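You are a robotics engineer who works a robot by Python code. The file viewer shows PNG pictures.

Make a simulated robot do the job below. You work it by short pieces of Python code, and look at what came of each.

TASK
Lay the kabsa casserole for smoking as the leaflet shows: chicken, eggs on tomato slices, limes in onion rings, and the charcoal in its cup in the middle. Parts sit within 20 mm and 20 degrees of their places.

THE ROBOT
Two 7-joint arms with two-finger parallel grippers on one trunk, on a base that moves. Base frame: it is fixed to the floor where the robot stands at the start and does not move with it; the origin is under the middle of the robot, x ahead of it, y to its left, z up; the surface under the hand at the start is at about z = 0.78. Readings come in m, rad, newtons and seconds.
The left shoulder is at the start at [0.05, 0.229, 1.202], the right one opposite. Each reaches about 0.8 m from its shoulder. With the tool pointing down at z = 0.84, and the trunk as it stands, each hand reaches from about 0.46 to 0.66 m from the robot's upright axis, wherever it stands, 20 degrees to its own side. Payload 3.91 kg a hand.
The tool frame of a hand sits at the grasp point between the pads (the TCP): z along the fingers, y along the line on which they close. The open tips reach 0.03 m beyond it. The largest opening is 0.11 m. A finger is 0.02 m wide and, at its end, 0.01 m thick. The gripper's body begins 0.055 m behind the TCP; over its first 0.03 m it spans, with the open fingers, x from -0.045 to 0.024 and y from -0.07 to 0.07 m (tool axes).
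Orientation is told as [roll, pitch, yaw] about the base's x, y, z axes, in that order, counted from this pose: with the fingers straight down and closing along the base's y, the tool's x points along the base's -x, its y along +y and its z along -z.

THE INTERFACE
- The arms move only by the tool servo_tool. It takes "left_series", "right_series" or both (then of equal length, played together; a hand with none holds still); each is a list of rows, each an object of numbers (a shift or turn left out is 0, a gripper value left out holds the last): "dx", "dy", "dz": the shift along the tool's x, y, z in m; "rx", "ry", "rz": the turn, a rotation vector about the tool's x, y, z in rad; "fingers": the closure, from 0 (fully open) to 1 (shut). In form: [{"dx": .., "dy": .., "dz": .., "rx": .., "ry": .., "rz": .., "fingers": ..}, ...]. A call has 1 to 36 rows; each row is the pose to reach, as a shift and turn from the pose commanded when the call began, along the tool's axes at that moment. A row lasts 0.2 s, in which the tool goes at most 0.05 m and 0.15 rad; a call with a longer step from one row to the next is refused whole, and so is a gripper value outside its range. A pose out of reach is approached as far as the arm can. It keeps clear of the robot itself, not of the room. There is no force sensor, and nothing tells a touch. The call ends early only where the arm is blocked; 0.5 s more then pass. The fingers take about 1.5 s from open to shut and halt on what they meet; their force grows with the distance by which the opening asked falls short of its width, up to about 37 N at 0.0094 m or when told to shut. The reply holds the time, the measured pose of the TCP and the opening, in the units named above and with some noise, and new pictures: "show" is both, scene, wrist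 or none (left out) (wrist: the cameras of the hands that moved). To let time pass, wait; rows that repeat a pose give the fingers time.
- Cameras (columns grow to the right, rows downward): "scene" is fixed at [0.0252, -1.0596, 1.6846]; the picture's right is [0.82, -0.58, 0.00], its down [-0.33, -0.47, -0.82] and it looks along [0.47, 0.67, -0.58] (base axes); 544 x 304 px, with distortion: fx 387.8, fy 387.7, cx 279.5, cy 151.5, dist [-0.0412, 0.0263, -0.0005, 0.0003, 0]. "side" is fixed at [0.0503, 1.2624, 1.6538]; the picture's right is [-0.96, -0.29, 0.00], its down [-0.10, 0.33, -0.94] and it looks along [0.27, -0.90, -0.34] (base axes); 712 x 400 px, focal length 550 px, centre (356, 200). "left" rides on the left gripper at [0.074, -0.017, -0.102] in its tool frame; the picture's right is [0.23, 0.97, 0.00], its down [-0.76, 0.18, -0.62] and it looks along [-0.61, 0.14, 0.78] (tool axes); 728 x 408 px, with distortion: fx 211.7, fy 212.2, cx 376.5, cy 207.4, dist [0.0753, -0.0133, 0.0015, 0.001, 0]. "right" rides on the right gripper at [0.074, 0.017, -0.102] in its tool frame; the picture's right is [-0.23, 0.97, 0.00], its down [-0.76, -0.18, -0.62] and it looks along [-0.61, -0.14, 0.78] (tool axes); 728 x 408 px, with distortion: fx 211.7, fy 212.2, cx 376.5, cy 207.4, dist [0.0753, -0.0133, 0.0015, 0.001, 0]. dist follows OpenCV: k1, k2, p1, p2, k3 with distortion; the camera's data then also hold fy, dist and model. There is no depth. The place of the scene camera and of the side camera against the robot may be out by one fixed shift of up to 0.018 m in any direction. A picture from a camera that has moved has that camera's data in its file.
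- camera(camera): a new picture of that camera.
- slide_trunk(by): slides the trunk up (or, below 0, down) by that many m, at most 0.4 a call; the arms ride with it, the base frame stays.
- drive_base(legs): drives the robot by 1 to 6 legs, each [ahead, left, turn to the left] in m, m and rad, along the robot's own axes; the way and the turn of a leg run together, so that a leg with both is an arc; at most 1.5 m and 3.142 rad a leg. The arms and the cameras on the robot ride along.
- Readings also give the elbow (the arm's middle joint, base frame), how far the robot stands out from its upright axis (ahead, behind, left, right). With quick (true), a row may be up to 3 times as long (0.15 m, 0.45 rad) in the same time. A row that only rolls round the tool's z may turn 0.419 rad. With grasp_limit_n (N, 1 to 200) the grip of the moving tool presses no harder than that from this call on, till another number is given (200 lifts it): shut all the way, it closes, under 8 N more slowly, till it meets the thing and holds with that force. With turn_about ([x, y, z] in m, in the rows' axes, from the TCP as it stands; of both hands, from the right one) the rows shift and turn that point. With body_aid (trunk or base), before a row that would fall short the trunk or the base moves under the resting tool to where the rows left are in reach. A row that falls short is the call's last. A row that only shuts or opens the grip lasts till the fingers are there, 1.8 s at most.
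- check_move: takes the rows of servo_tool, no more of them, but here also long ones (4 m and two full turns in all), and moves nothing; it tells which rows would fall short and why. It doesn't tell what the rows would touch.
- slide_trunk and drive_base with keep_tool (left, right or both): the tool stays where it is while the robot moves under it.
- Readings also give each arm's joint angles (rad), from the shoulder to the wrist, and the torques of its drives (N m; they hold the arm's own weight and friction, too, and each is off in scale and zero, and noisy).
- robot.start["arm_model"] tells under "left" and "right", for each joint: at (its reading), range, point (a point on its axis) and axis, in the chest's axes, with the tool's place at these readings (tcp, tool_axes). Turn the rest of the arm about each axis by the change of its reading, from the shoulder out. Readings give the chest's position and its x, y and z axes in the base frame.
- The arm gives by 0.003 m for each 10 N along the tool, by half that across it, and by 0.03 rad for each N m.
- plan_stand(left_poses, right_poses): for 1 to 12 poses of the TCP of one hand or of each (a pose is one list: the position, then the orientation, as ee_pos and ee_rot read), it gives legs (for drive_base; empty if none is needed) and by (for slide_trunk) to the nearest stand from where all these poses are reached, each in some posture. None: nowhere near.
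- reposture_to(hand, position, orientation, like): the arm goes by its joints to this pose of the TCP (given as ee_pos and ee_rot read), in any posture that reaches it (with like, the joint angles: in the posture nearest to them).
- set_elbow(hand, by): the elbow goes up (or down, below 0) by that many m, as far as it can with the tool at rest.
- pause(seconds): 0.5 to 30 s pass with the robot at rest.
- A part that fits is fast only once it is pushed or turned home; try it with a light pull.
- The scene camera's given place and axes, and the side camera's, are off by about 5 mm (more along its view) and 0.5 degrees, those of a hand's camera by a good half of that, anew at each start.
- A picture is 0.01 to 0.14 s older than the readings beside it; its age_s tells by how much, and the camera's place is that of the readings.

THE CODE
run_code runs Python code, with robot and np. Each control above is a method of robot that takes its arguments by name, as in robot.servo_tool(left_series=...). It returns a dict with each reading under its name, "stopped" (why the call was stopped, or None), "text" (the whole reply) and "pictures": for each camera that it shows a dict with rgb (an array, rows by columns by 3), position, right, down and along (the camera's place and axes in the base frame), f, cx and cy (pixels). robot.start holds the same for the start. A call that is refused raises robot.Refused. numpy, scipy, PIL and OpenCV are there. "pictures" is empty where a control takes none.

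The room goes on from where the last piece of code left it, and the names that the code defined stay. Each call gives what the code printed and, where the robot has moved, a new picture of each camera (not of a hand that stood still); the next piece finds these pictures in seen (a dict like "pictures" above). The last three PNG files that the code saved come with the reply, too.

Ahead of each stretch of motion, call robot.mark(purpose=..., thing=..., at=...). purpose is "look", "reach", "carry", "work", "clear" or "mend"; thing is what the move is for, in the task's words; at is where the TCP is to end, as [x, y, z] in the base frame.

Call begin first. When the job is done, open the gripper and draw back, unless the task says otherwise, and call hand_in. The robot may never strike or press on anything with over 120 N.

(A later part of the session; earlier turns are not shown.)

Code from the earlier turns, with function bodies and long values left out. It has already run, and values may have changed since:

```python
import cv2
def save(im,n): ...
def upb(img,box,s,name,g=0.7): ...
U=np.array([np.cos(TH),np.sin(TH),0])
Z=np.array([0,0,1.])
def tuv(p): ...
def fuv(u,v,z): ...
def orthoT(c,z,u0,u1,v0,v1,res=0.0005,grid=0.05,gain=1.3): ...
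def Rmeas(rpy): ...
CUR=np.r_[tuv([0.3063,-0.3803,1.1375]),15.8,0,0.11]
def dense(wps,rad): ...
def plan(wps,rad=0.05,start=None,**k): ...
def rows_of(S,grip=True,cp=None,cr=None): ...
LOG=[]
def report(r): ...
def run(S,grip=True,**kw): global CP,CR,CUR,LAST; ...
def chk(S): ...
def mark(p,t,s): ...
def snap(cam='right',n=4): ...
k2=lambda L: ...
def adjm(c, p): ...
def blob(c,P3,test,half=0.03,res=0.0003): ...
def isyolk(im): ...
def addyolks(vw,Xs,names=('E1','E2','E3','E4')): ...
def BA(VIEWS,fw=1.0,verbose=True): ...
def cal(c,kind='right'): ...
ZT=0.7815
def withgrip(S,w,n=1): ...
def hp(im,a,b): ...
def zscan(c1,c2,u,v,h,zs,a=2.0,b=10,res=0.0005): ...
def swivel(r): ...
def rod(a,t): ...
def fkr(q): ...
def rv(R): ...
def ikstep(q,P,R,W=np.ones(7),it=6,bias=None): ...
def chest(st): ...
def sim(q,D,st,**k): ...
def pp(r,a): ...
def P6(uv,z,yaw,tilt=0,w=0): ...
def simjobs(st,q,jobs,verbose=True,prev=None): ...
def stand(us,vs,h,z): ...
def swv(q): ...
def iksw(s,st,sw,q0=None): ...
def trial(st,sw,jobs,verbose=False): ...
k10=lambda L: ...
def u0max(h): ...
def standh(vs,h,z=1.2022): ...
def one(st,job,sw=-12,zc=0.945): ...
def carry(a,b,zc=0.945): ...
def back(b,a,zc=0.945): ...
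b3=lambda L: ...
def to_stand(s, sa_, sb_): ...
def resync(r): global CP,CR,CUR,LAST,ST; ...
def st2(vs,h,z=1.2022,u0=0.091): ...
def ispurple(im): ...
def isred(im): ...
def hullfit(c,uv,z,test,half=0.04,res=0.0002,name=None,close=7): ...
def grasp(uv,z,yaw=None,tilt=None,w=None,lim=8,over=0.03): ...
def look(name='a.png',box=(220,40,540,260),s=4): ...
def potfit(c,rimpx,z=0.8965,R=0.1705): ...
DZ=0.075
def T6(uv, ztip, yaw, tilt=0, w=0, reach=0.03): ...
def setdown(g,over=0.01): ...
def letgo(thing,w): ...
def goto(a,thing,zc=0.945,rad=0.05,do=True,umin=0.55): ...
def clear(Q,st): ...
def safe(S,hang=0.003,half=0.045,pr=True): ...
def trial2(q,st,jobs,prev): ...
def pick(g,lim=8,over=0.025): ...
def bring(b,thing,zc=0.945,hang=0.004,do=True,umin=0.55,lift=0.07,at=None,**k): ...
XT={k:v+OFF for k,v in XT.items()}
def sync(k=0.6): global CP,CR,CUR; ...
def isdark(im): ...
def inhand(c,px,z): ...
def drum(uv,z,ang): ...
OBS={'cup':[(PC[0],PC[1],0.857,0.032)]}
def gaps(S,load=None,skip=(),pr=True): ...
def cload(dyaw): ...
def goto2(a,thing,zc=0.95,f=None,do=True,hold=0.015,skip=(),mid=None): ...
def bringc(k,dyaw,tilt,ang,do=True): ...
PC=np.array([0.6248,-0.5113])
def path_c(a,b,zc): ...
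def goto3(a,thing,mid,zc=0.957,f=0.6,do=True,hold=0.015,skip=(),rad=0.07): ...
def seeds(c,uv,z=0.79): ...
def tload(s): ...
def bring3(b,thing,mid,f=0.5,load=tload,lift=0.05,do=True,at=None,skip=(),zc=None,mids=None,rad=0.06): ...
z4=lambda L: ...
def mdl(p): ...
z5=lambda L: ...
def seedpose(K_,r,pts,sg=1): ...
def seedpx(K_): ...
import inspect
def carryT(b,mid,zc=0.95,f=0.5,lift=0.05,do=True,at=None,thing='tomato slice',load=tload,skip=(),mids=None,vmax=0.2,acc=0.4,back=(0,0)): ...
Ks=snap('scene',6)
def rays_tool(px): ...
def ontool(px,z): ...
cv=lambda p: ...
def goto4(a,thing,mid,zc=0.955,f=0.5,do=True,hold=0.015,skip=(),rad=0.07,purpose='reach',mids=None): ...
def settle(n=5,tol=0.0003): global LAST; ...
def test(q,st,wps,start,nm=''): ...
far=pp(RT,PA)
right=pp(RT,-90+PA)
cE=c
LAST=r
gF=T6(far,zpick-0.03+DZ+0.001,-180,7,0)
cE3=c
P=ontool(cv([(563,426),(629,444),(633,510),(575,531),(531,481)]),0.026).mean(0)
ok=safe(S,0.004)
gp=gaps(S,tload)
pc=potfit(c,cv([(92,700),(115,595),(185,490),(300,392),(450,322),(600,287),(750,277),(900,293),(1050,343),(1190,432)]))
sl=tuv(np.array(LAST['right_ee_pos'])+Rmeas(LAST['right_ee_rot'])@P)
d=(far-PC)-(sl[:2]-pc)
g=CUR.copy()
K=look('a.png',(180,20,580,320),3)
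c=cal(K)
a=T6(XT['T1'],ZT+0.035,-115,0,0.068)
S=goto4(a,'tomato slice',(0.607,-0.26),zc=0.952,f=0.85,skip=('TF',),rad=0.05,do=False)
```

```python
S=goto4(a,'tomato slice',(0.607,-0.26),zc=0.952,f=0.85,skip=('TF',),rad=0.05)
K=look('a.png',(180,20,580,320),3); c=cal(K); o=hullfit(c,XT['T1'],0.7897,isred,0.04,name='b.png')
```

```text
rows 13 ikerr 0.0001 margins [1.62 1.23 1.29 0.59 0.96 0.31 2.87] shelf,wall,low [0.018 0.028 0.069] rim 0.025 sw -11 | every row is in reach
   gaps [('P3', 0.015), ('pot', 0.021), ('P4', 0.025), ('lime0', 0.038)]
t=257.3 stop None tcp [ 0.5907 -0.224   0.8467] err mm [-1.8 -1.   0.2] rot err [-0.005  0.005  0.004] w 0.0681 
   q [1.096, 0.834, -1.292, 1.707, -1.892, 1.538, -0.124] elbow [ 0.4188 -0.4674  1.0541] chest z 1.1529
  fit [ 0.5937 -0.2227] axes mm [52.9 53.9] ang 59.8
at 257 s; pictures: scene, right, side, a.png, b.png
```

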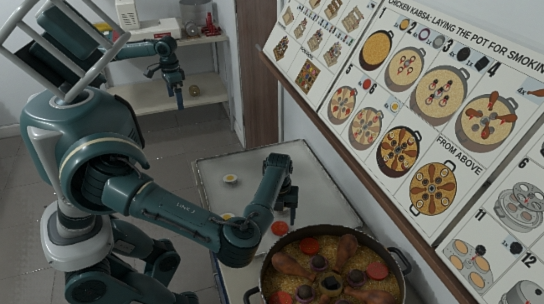

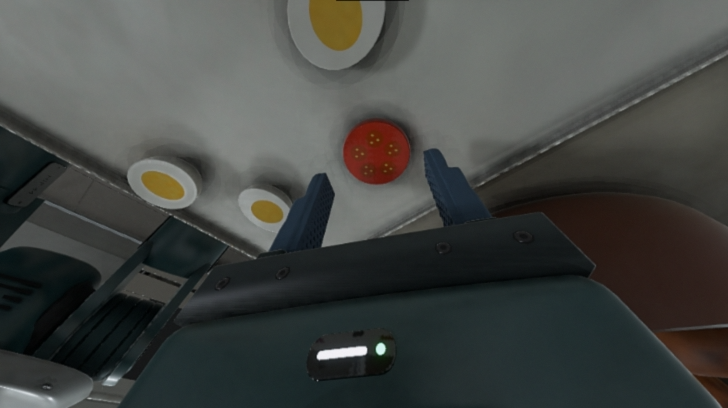

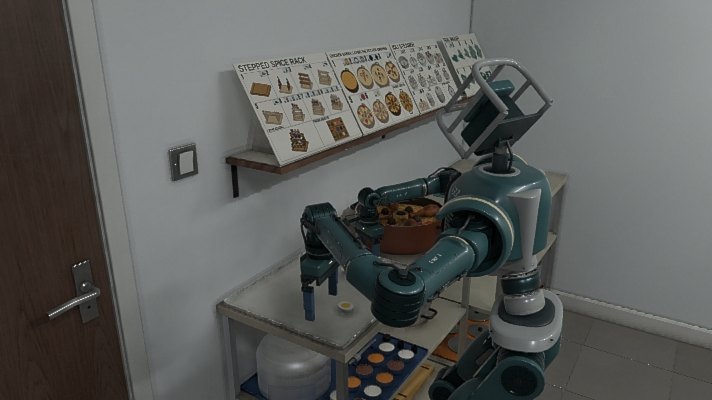

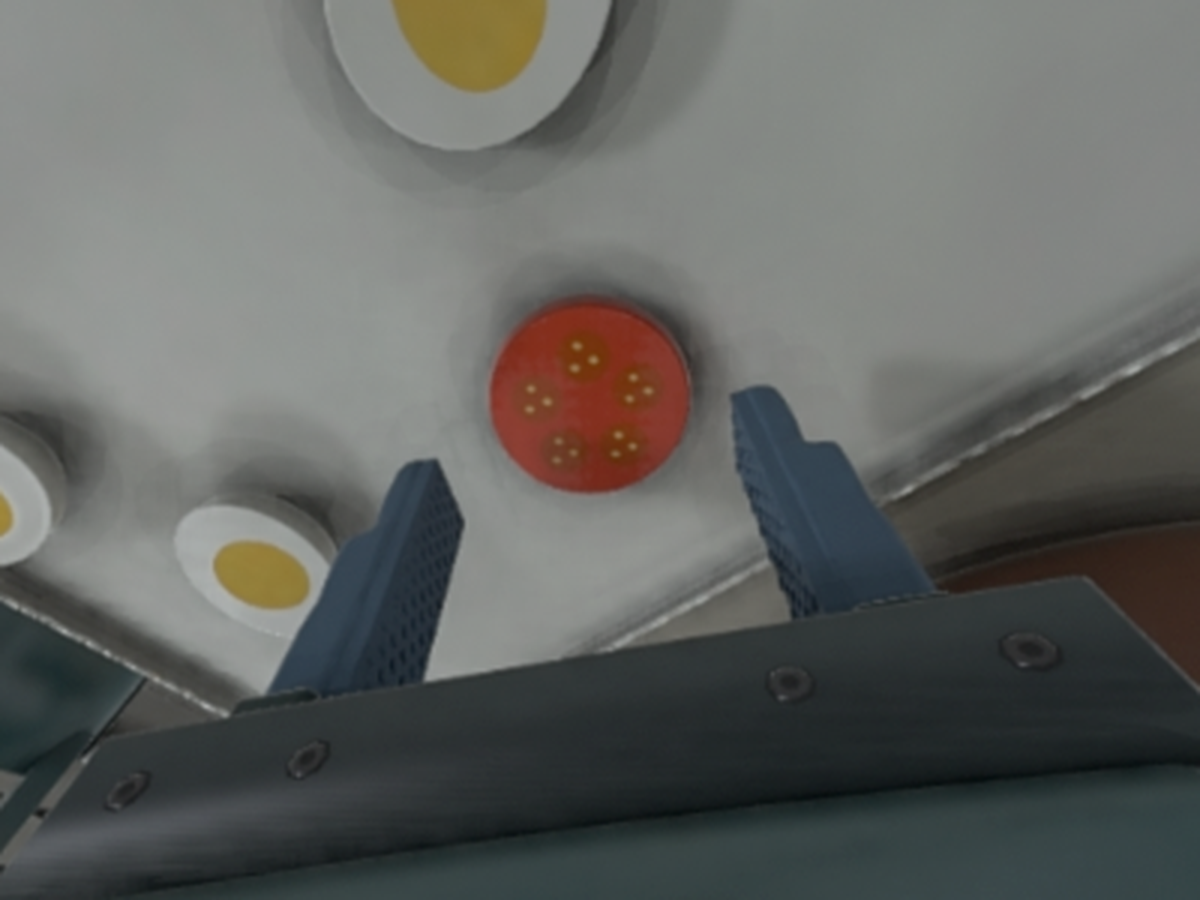

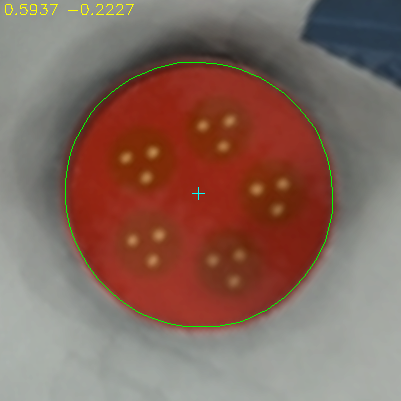

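```python
sync(0.6)
g=T6((0.5925,-0.2234),ZT+0.001,-115,0,0.068)
mark('reach','tomato slice',g); pick(g,2.4,over=0.02)
r=robot.pause(seconds=1.2); LAST=r; print(r['clock'],r['right_width'])
settle(); zpick=tuv(LAST['right_ee_pos'])[2]; w0=LAST['right_width']
K=look('a.png',(280,100,480,250),6)
gR=P6(right,zpick+DZ,-90,0,0); b=gR.copy(); b[2]=0.912
w1=CUR.copy(); w1[2]=0.93; w2=P6((0.60,-0.30),0.955,-110); w3=gR.copy(); w3[2]=0.955
S=plan([w1,w2,w3,b],[0.05,0.04,0.02],acc=0.4,dec=0.3,vmax=0.2); ok=safe(S,0.004); gp=gaps(S,tload); print(S.round(3))
```

```text
t=259.8 stop None tcp [ 0.5929 -0.2228  0.8152] err mm [0.4 0.6 2.7] rot err [-0.004  0.003  0.004] w 0.0534 
   q [1.045, 0.812, -1.316, 1.655, -1.936, 1.47, -0.143] elbow [ 0.4141 -0.4631  1.0433] chest z 1.1529
261.0 0.0531
  t 261.5 w 0.0531 z 0.8152
rows 17 ikerr 0.0001 margins [1.72 1.22 1.25 0.74 0.93 0.3  1.21] shelf,wall,low [0.025 0.191 0.061] rim 0.023 sw -4 | every row is in reach
   gaps [('pot', 0.009), ('lime-90', 0.02), ('E3', 0.024), ('cup', 0.031)]
[[   0.592   -0.223    0.822 -115.       0.       0.   ]
 [   0.592   -0.223    0.847 -115.       0.       0.   ]
 [   0.593   -0.224    0.885 -114.992    0.       0.   ]
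 [   0.594   -0.234    0.923 -114.283    0.       0.   ]
 [   0.597   -0.267    0.944 -112.184    0.       0.   ]
 [   0.6     -0.305    0.953 -109.758    0.       0.   ]
 [   0.603   -0.344    0.955 -107.407    0.       0.   ]
 [   0.606   -0.384    0.955 -105.098    0.       0.   ]
 [   0.609   -0.423    0.955 -102.789    0.       0.   ]
 [   0.611   -0.463    0.955 -100.48     0.       0.   ]
 [   0.614   -0.502    0.955  -98.171    0.       0.   ]
 [   0.617   -0.542    0.955  -95.862    0.       0.   ]
 [   0.619   -0.581    0.955  -93.554    0.       0.   ]
 [   0.622   -0.62     0.955  -91.266    0.       0.   ]
 [   0.624   -0.642    0.938  -90.009    0.       0.   ]
 [   0.624   -0.642    0.919  -90.       0.       0.   ]
 [   0.624   -0.642    0.912  -90.       0.       0.   ]]
at 262 s; pictures: scene, right, side, a.png
```

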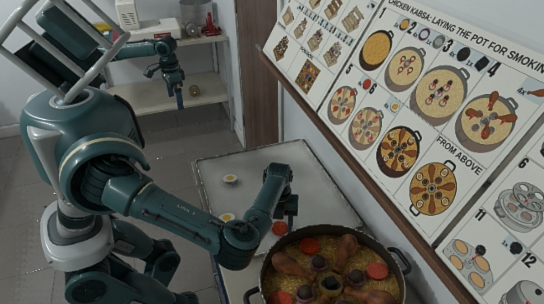

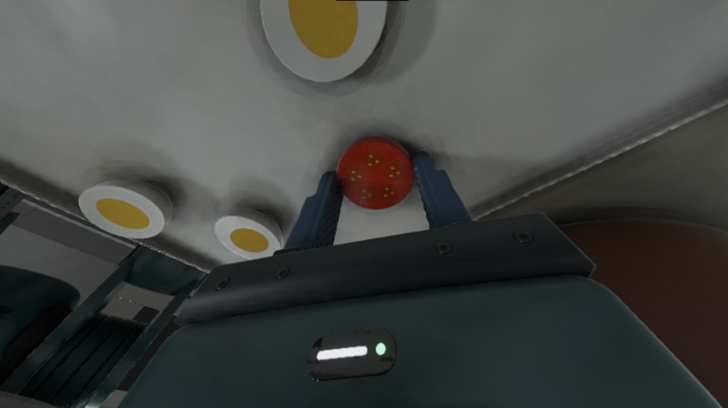

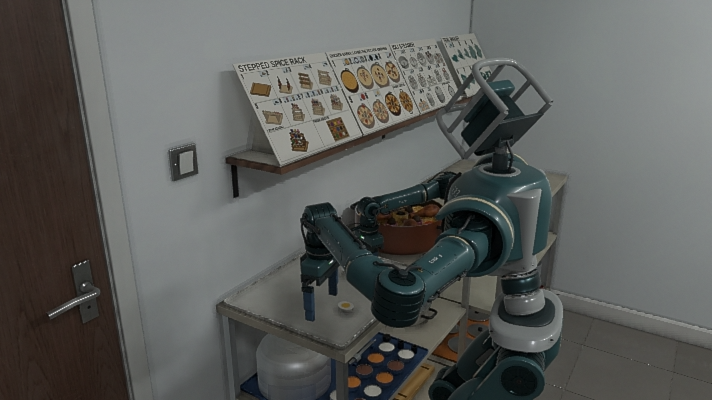

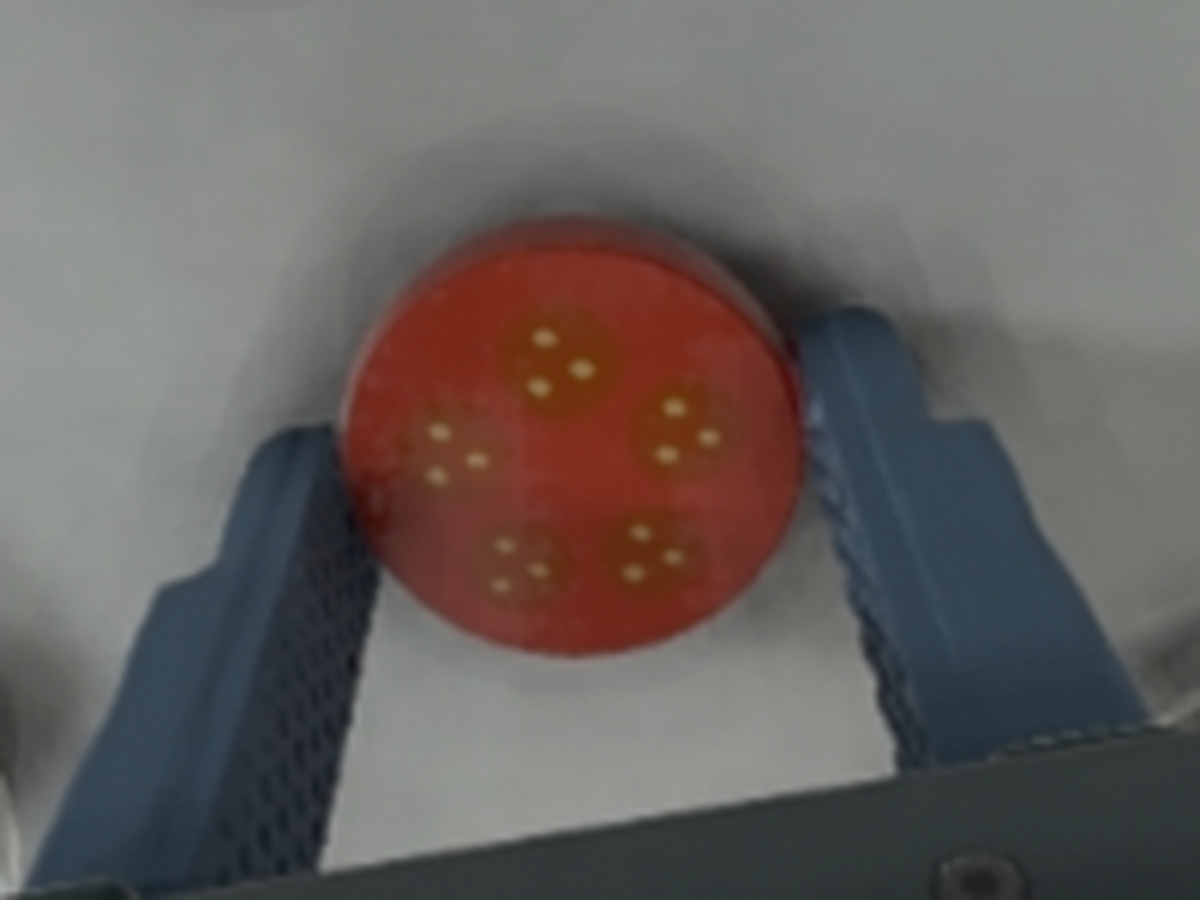

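```python
d=CUR.copy(); d[2]=0.8166; run([d]*9)
settle(); zpick=tuv(LAST['right_ee_pos'])[2]; w0=LAST['right_width']
K=look('a.png',(280,100,480,250),6)
```

```text
t=263.7 stop None tcp [ 0.5921 -0.2231  0.8146] err mm [-0.4  0.3 -2. ] rot err [-0.007  0.004  0.003] w 0.0458 
   q [1.049, 0.812, -1.316, 1.66, -1.934, 1.478, -0.14] elbow [ 0.4148 -0.4628  1.0422] chest z 1.1529
  t 264.2 w 0.0454 z 0.8146
  t 264.7 w 0.0454 z 0.8146
at 265 s; pictures: scene, right, side, a.png
```

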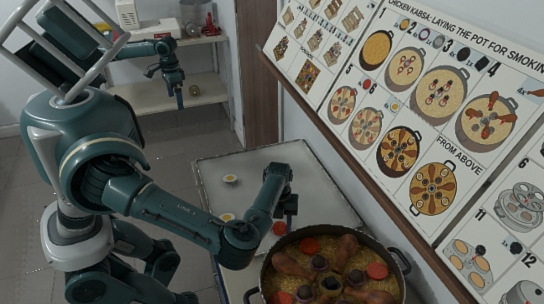

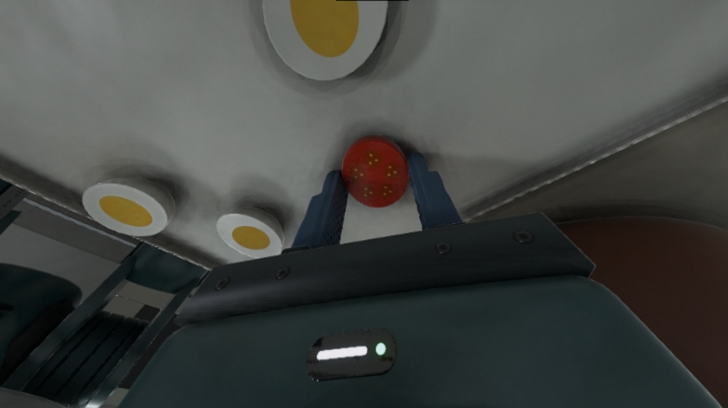

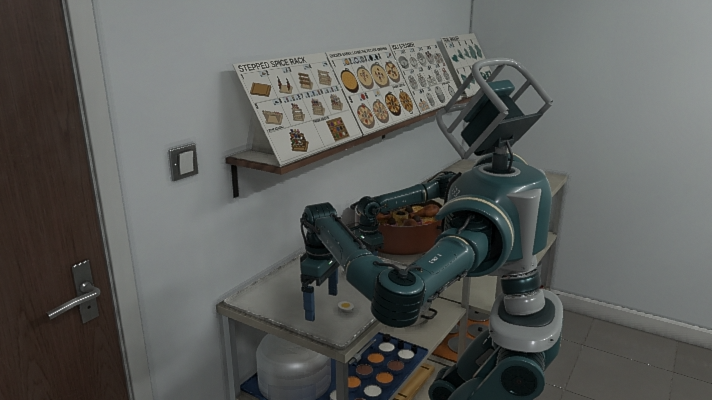

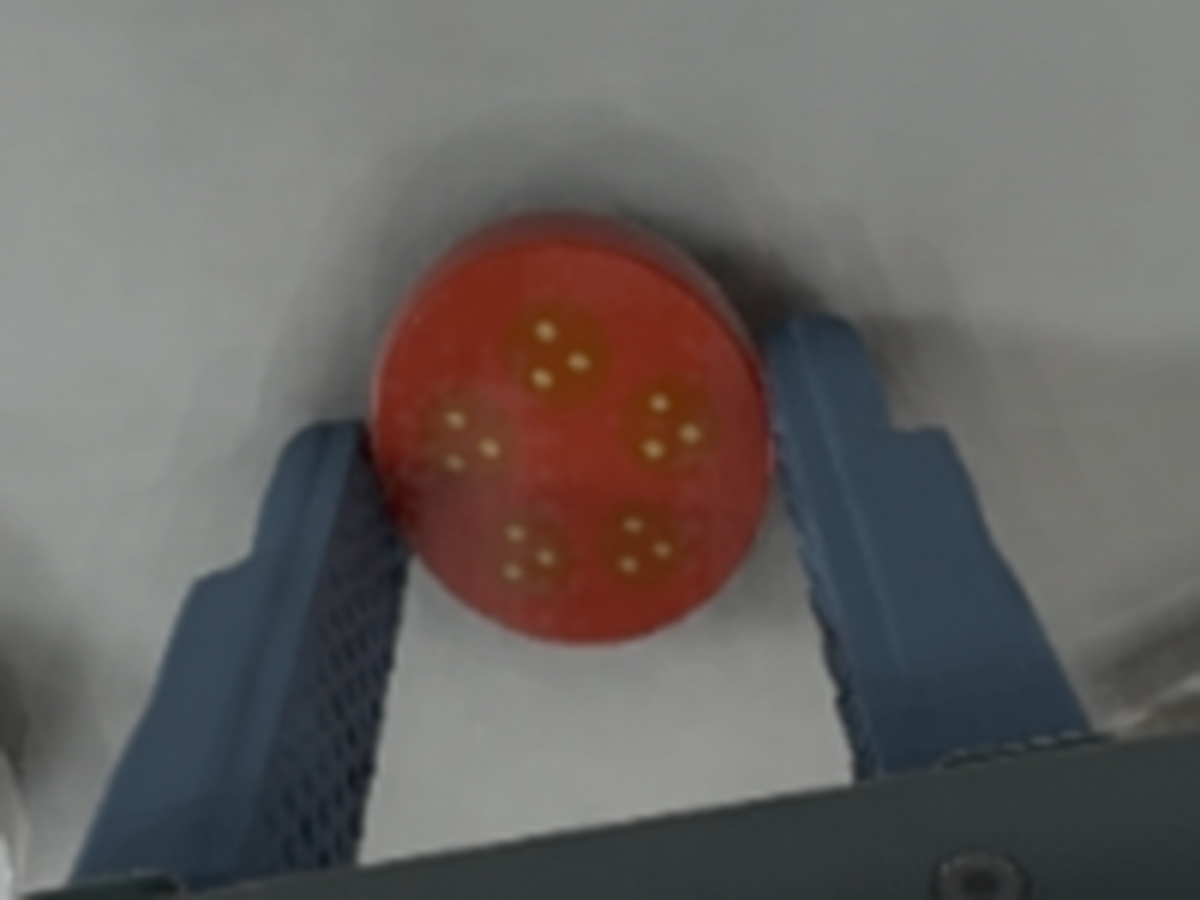

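```python
gR=P6(right,zpick+DZ+0.001,-90,0,0); b=gR.copy(); b[2]=0.912
mark('carry','tomato slice',gR)
l=CUR.copy(); l[2]+=0.04; run(plan([l],acc=0.35,dec=0.5),grasp_limit_n=2.1)
if LAST['right_width']>w0-0.001:
    w1=CUR.copy(); w1[2]=0.93; w2=P6((0.60,-0.30),0.955,-110); w3=gR.copy(); w3[2]=0.955
    S=plan([w1,w2,w3,b],[0.05,0.04,0.02],acc=0.4,dec=0.3,vmax=0.2); ok=safe(S,0.004); gp=gaps(S,tload); assert ok and gp>0.004; run(S)
K=look('a.png',(180,20,580,320),3)
```

```text
t=265.9 stop None tcp [ 0.5942 -0.2236  0.8566] err mm [ 1.7 -0.2  0. ] rot err [-0.007  0.004  0.003] w 0.0454 
   q [1.11, 0.829, -1.281, 1.705, -1.881, 1.56, -0.126] elbow [ 0.4199 -0.4663  1.0574] chest z 1.1529
rows 16 ikerr 0.0001 margins [1.72 1.22 1.29 0.74 0.99 0.3  1.21] shelf,wall,low [0.024 0.191 0.077] rim 0.023 sw -4 | every row is in reach
   gaps [('pot', 0.009), ('lime-90', 0.02), ('cup', 0.031), ('lime90', 0.032)]
t=269.6 stop None tcp [ 0.6253 -0.6434  0.9134] err mm [ 1.7 -1.7  1.4] rot err [-0.003  0.006  0.004] w 0.0454 
   q [1.159, 1.262, -1.131, 0.881, -1.7, 1.531, -1.798] elbow [ 0.3389 -0.5529  1.1171] chest z 1.1553
at 270 s; pictures: scene, right, side, a.png
```

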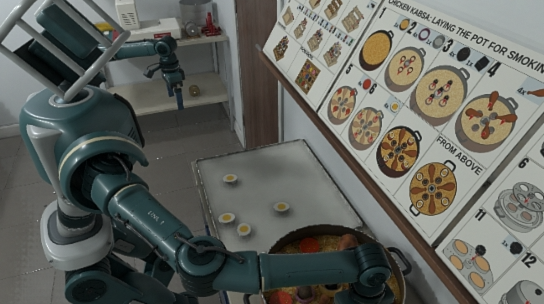

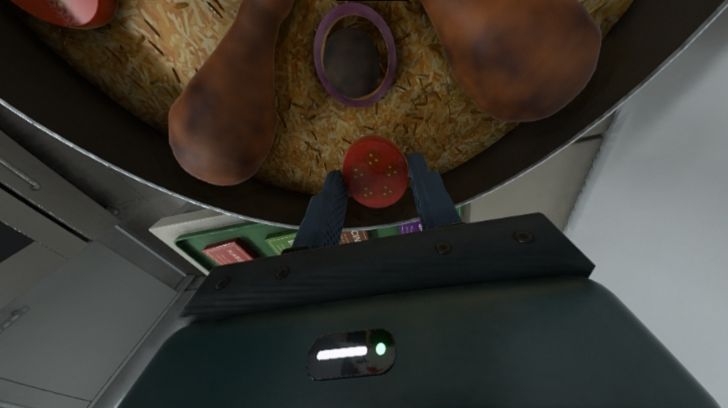

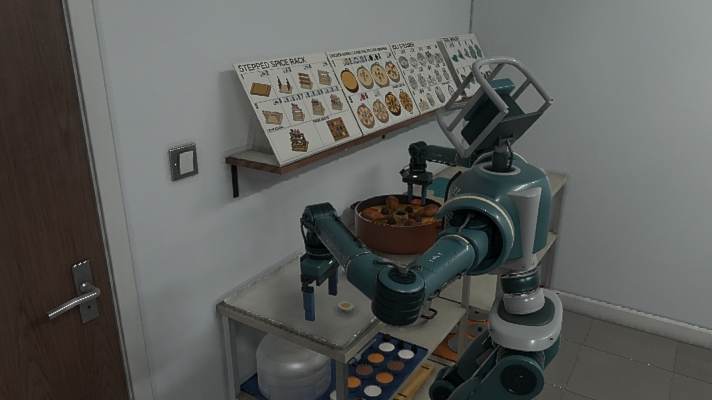

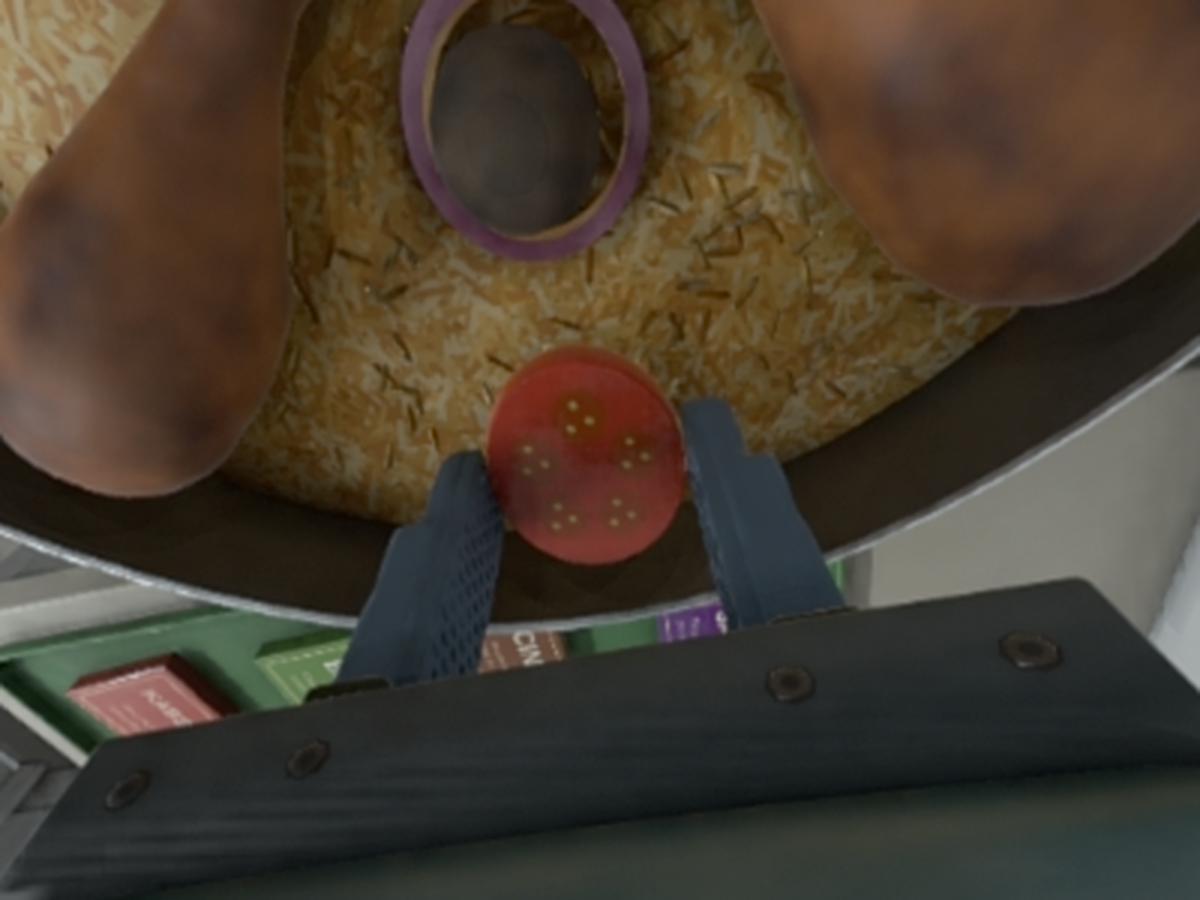

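```python
c=cal(K)
pc=potfit(c,cv([(5,531),(110,570),(230,602),(340,621),(560,626),(660,611),(860,545),(960,497),(1080,432),(1190,355)]))
P=ontool(cv([(579,414),(634,453),(621,513),(562,517),(533,459)]),0.025).mean(0); print(P)
sl=tuv(np.array(LAST['right_ee_pos'])+Rmeas(LAST['right_ee_rot'])@P); print('slice',sl,'rel',sl[:2]-pc)
d=(right-PC)-(sl[:2]-pc); print(d); assert np.abs(d).max()<0.007
sync(0.6); g=CUR.copy(); g[:2]+=d*0.7; g[2]=0.8895
setdown(g); letgo('tomato slice',0.066); K=look('a.png',(180,20,580,320),3)
c=cal(K); o=hullfit(c,right,0.8645,isred,0.04,name='b.png'); print(right)
```

```text
pot [ 0.626 -0.512] [-0.1  0.5  0.2 -0.2 -0.1 -0.1 -0.6 -0.5  0.8  0.4]
[0.002  0.0008 0.025 ]
slice [ 0.626  -0.6416  0.8884] rel [ 0.0001 -0.1295]
[-0.0012 -0.001 ]
t=270.7 stop None tcp [ 0.624  -0.6426  0.8904] err mm [0.2 0.9 0.9] rot err [-0.002  0.004  0.003] w 0.0454 
   q [1.107, 1.251, -1.138, 0.871, -1.677, 1.473, -1.799] elbow [ 0.3368 -0.5532  1.1118] chest z 1.1553
t=271.2 stop None tcp [ 0.622  -0.6429  0.8894] err mm [-1.9  0.5 -0.1] rot err [-0.002  0.004  0.004] w 0.0655 
   q [1.105, 1.251, -1.138, 0.873, -1.676, 1.471, -1.798] elbow [ 0.3368 -0.5532  1.1118] chest z 1.1553
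  fit [ 0.6237 -0.6419] axes mm [49.7 56.4] ang 86.2
[ 0.6237 -0.6418]
at 271 s; pictures: scene, right, side, a.png, b.png
```

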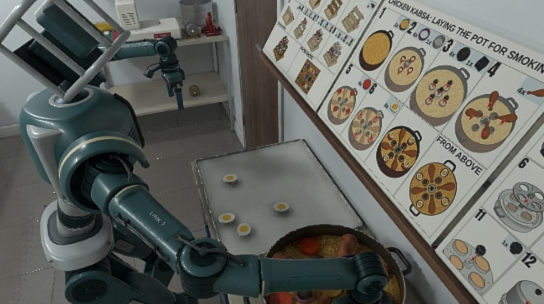

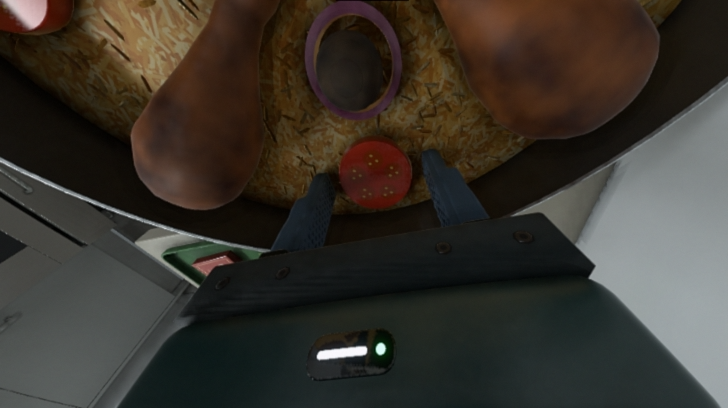

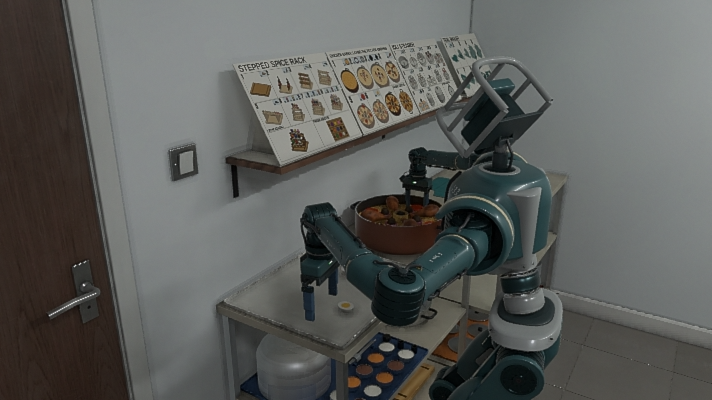

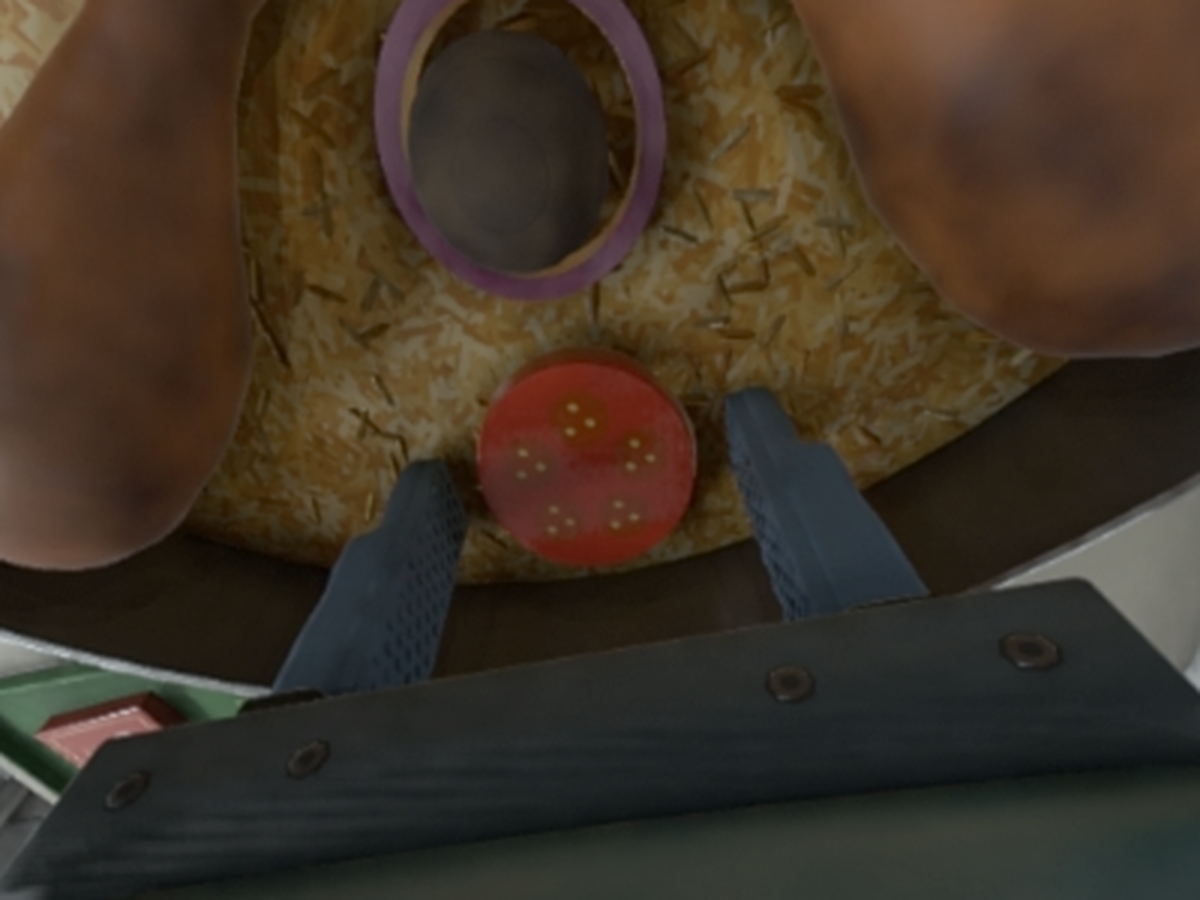

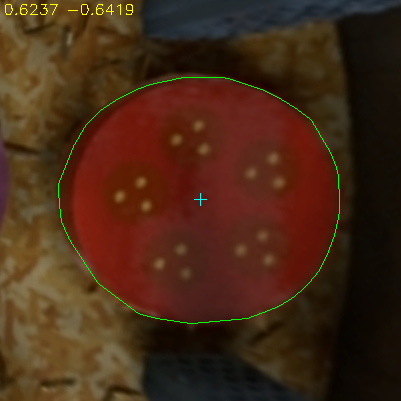

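```python
OBS['TR']=[(0.6237+.02*np.cos(a),-0.6425+.02*np.sin(a),0.858,0.007) for a in np.arange(0,6.28,.785)]
from scipy.ndimage import map_coordinates, gaussian_filter
def eggfit(c,uv,z=0.800,half=0.04,res=0.0002,ang0=None,bad=None):
    u,v=uv[:2]; im=orthoT(c,z,u-half,u+half,v-half,v+half,res,0,1.0)[:400,:400].astype(np.float32)
    m=isyolk(cv2.GaussianBlur(im,(0,0),1.5)).astype(np.uint8); n,lab,st,cen=cv2.connectedComponentsWithStats(m); i=1+np.argmax(st[1:,4]); cx,cy=cen[i]
    G=gaussian_filter(im.mean(2),1.5); th=np.radians(np.arange(0,360,3)); rr=np.arange(90,150,.5)
    Pm=np.array([map_coordinates(G,[cy+rr*np.sin(t),cx+rr*np.cos(t)],order=1,mode='nearest') for t in th]); D=np.abs(np.gradient(Pm,axis=1))
    D=np.sqrt(D/(D.max(1,keepdims=True)+0.15)); best=None
    for a in np.arange(122,138,2):
        for b in np.arange(96,112,2):
            for p in np.radians(np.arange(0,180,1.)):
                r=a*b/np.hypot(b*np.cos(th-p),a*np.sin(th-p)); s=D[np.arange(len(th)),np.round((r-90)*2).astype(int)].sum()
                if best is None or s>best[0]: best=(s,a,b,p)
    s,a,b,p=best; al=np.degrees(np.arctan2(-np.cos(p),-np.sin(p))); al=(al+90)%180-90
    vis=np.clip(im*1.3,0,255).astype(np.uint8); cv2.ellipse(vis,((cx,cy),(2*a,2*b),np.degrees(p)),(0,255,0),1)
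    out=np.array([u+half-cy*res,v+half-cx*res]); cv2.putText(vis,'%.4f %.4f %.0f'%(*out,al),(3,14),0,.5,(255,255,0),1)
    print('egg',out,'size',2*a*res,2*b*res,'axis %.1f'%al,'yolk d %.4f'%(2*np.sqrt(st[i,4]/np.pi)*res)); eggfit.vis=vis
    return out,al
V=[];EG={}
for k,cc in (('E1',cE),('E3',cE3),('E4',cE)):
    EG[k]=eggfit(cc,XT[k]); V.append(eggfit.vis)
save(np.hstack(V),'a.png')
Ks=snap('scene',6); upb(Ks['rgb'],(330,100,480,230),7,'b.png',0.8)
```

```text
Traceback (most recent call last):
  File "code112", line 21, in <module>
    EG[k]=eggfit(cc,XT[k]); V.append(eggfit.vis)
          ~~~~~~^^^^^^^^^^
  File "code112", line 4, in eggfit
    u,v=uv[:2]; im=orthoT(c,z,u-half,u+half,v-half,v+half,res,0,1.0)[:400,:400].astype(np.float32)
                   ~~~~~~^^^^^^^^^^^^^^^^^^^^^^^^^^^^^^^^^^^^^^^^^^^
  File "code11", line 4, in orthoT
    UU,VV=np.meshgrid(us,vs,indexing='ij'); Pn=UU.reshape(-1,1)*U+VV.reshape(-1,1)*V+z*Z
                                               ~~~~~~~~~~~~~~~~~~^~~~~~~~~~~~~~~~~~~
ValueError: operands could not be broadcast together with shapes (160801,3) (160801,0)
at 271 s; pictures: none, as the robot has not moved
```

```python
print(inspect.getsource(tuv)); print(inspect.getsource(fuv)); print(U,Z)
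V=np.cross(Z,U); print(V, tuv(LAST['right_ee_pos']))
VIS=[];EG={}
for k,cc in (('E1',cE),('E3',cE3),('E4',cE)):
    EG[k]=eggfit(cc,XT[k]); VIS.append(eggfit.vis)
save(np.hstack(VIS),'a.png')
Ks=snap('scene',6); upb(Ks['rgb'],(330,100,480,230),7,'b.png',0.8)
```

```text
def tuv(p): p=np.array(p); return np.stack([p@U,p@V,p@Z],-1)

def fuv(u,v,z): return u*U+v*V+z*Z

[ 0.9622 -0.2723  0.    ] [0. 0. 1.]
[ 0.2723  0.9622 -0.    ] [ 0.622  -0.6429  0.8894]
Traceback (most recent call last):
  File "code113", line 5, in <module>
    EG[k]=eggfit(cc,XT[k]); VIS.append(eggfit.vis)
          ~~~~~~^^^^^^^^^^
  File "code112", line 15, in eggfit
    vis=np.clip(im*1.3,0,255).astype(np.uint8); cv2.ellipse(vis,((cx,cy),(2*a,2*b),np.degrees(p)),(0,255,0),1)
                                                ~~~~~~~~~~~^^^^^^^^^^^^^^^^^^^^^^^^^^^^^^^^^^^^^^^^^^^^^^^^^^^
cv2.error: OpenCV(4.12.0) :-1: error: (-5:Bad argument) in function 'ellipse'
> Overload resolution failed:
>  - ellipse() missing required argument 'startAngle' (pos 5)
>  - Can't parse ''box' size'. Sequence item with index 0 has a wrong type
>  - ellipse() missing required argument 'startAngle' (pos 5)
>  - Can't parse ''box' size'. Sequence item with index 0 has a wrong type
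at 271 s; pictures: none, as the robot has not moved
```

```python
exec(inspect.getsource(eggfit).replace("((cx,cy),(2*a,2*b),np.degrees(p))","((float(cx),float(cy)),(float(2*a),float(2*b)),float(np.degrees(p)))"))
VIS=[];EG={}
for k,cc in (('E1',cE),('E3',cE3),('E4',cE)):
    EG[k]=eggfit(cc,XT[k]); VIS.append(eggfit.vis)
save(np.hstack(VIS),'a.png')
Ks=snap('scene',6); upb(Ks['rgb'],(330,100,480,230),7,'b.png',0.8)
```

```text
egg [ 0.4852 -0.2035] size 0.052000000000000005 0.041600000000000005 axis 72.0 yolk d 0.0265
egg [ 0.6249 -0.1475] size 0.052000000000000005 0.041600000000000005 axis -12.0 yolk d 0.0262
egg [0.5023 0.0503] size 0.052000000000000005 0.041600000000000005 axis -12.0 yolk d 0.0263
at 271 s; pictures: a.png, b.png
```

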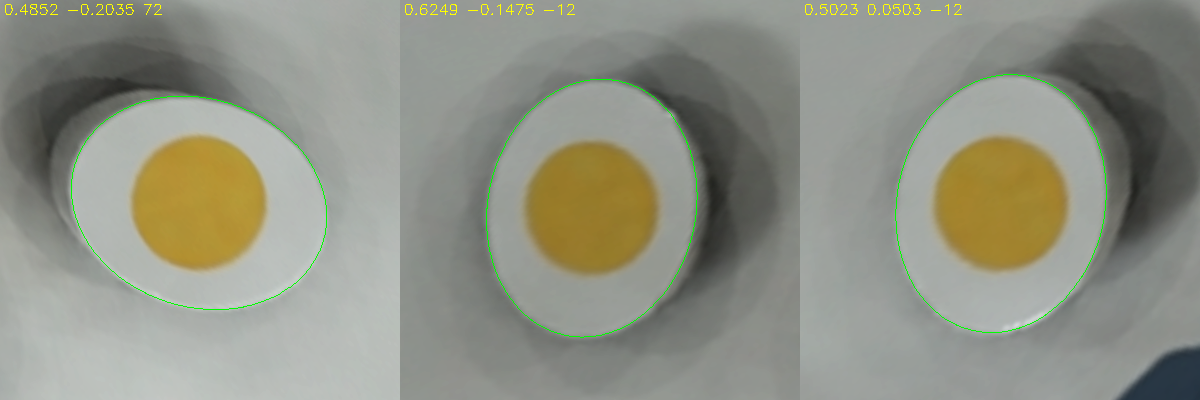

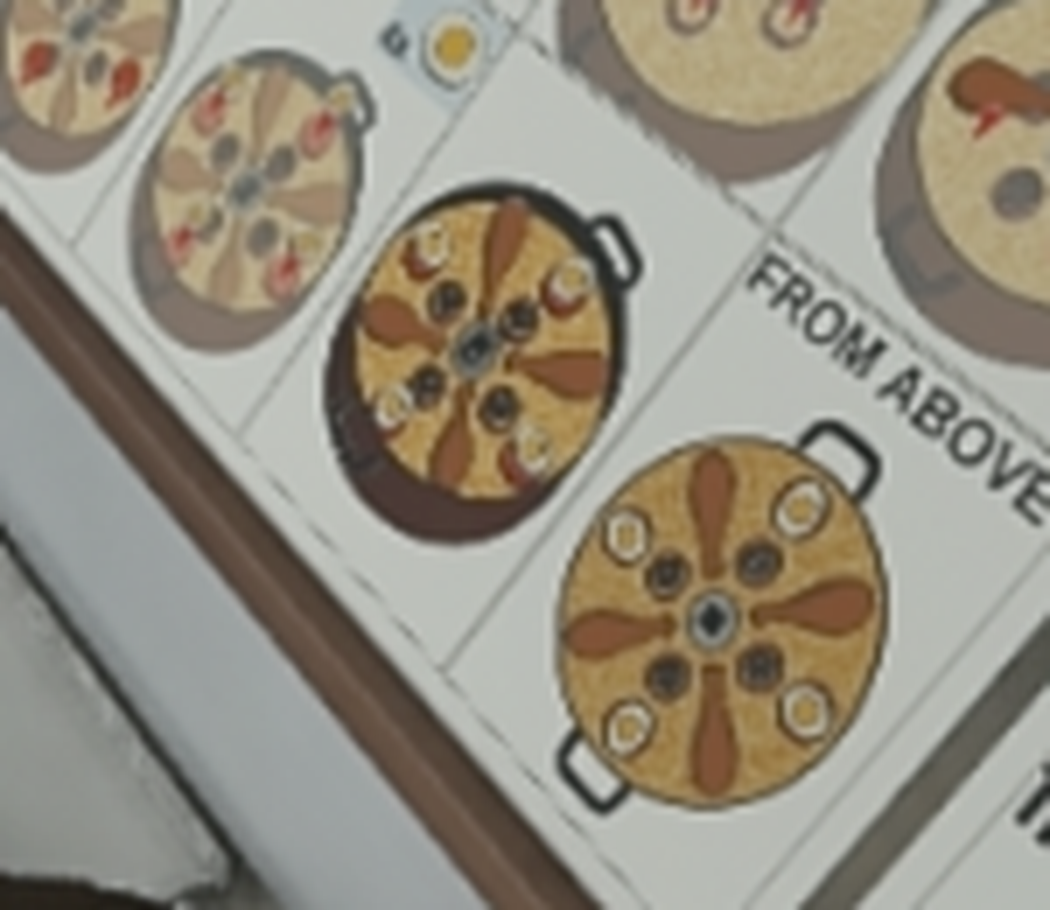

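```python
a=T6(EG['E1'][0],ZT+0.04,-108,0,0.06)
S=goto4(a,'egg half',(0.505,-0.25),zc=0.953,f=0.88,skip=('TR',),rad=0.05)
K=look('a.png',(180,20,580,320),3); c=cal(K); e=eggfit(c,EG['E1'][0]); save(eggfit.vis,'b.png')
```

```text
rows 15 ikerr 0.0002 margins [1.75 1.12 1.26 0.36 0.9  0.31 1.2 ] shelf,wall,low [0.033 0.191 0.066] rim 0.026 sw -11 | every row is in reach
   gaps [('pot', 0.015), ('P2', 0.017), ('E1', 0.023), ('P1', 0.027)]
t=274.6 stop None tcp [ 0.4868 -0.2015  0.852 ] err mm [1.6 2.1 0.5] rot err [-0.003  0.002  0.005] w 0.0605 
   q [1.04, 0.918, -1.346, 2.112, -1.946, 1.564, 0.077] elbow [ 0.3952 -0.4913  1.0536] chest z 1.1509
egg [ 0.4868 -0.2044] size 0.052000000000000005 0.041600000000000005 axis 72.0 yolk d 0.0262
at 275 s; pictures: scene, right, side, a.png, b.png
```

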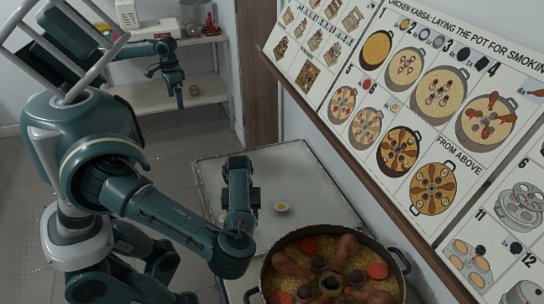

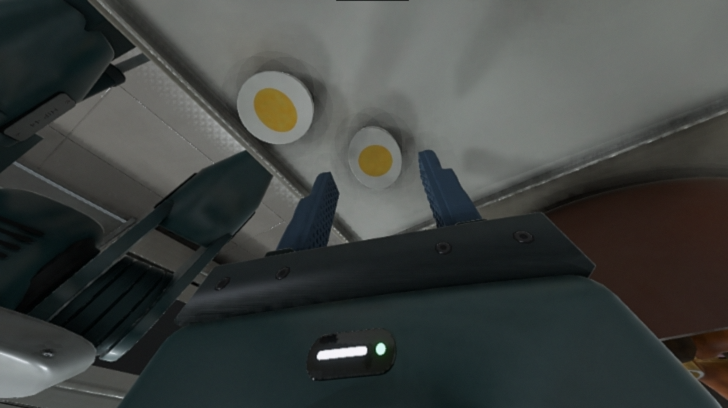

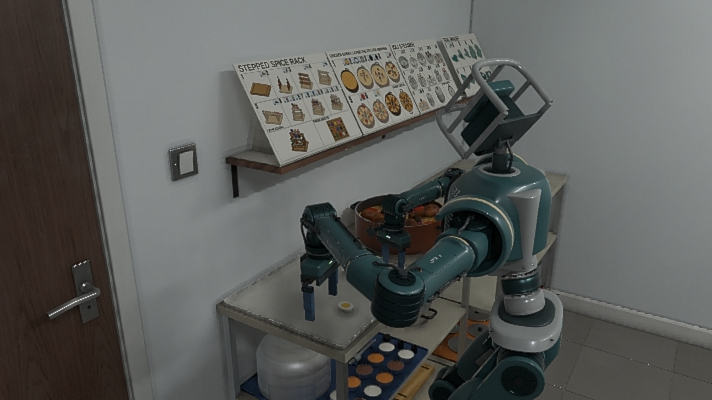

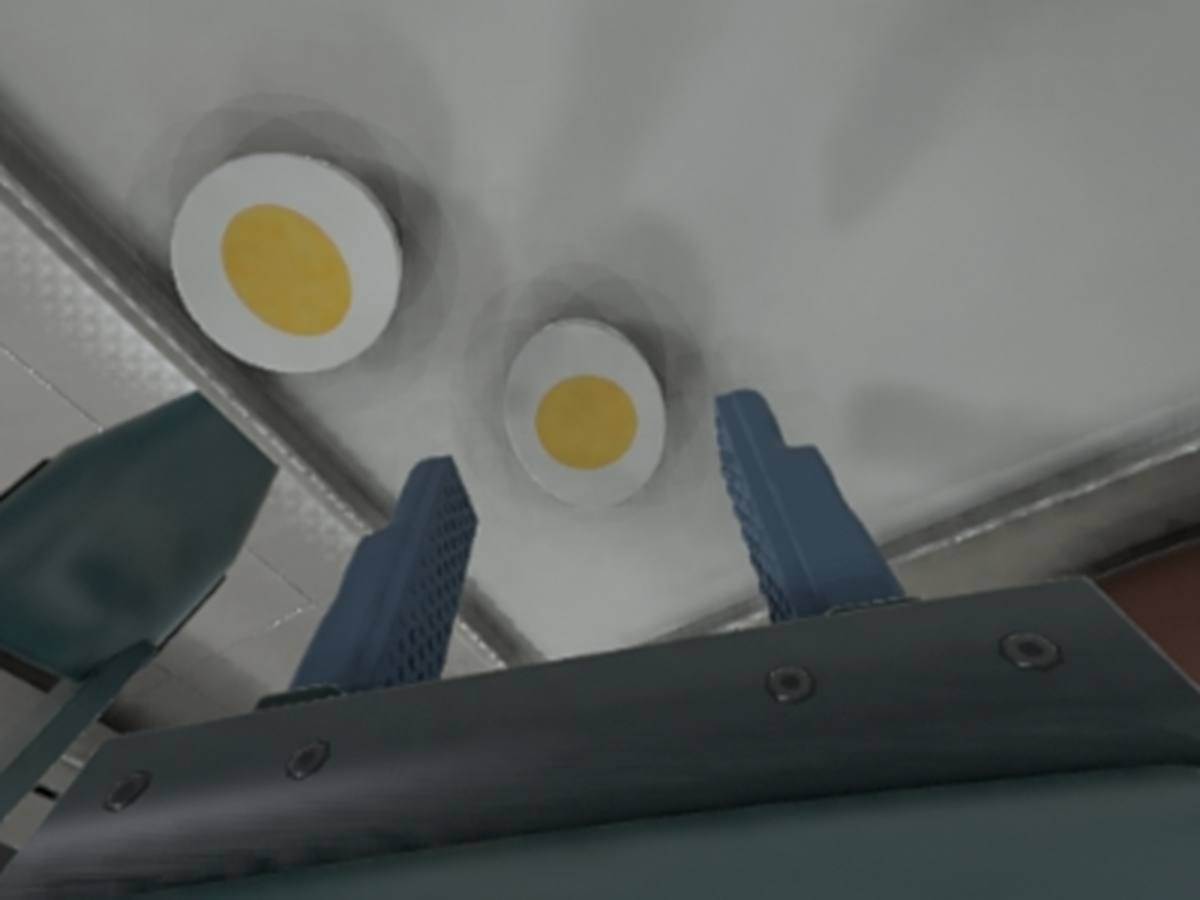

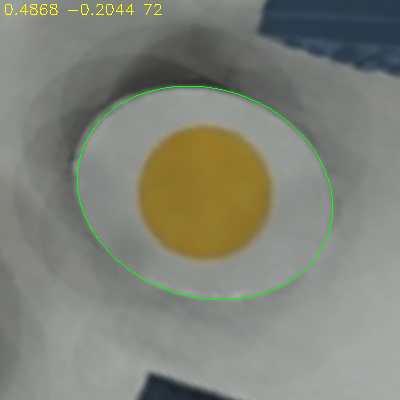

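```python
EG['E2']=eggfit(c,XT['E2']); save(eggfit.vis,'b.png')
sync(0.6); OBS.pop('E1')
g=P6(e[0],0.8175,-108,0,0.06)
mark('reach','egg half',g); pick(g,2.5,over=0.022)
r=robot.pause(seconds=0.6); LAST=r; print(r['clock'],r['right_width'])
if abs(r['right_width']-LOG[-1]['right_width'])>0.0003: settle()
zpick=tuv(LAST['right_ee_pos'])[2]; w0=LAST['right_width']
K=look('a.png',(280,100,480,250),6)
```

```text
egg [ 0.4485 -0.14  ] size 0.052000000000000005 0.041600000000000005 axis -2.0 yolk d 0.0263
t=277.9 stop None tcp [ 0.4857 -0.2032  0.8163] err mm [-1.1  1.2 -1.2] rot err [-0.002  0.001  0.003] w 0.0408 
   q [0.977, 0.908, -1.382, 2.065, -2.021, 1.494, 0.058] elbow [ 0.3963 -0.4866  1.0405] chest z 1.1509
278.5 0.041
at 279 s; pictures: scene, right, side, b.png, a.png
```

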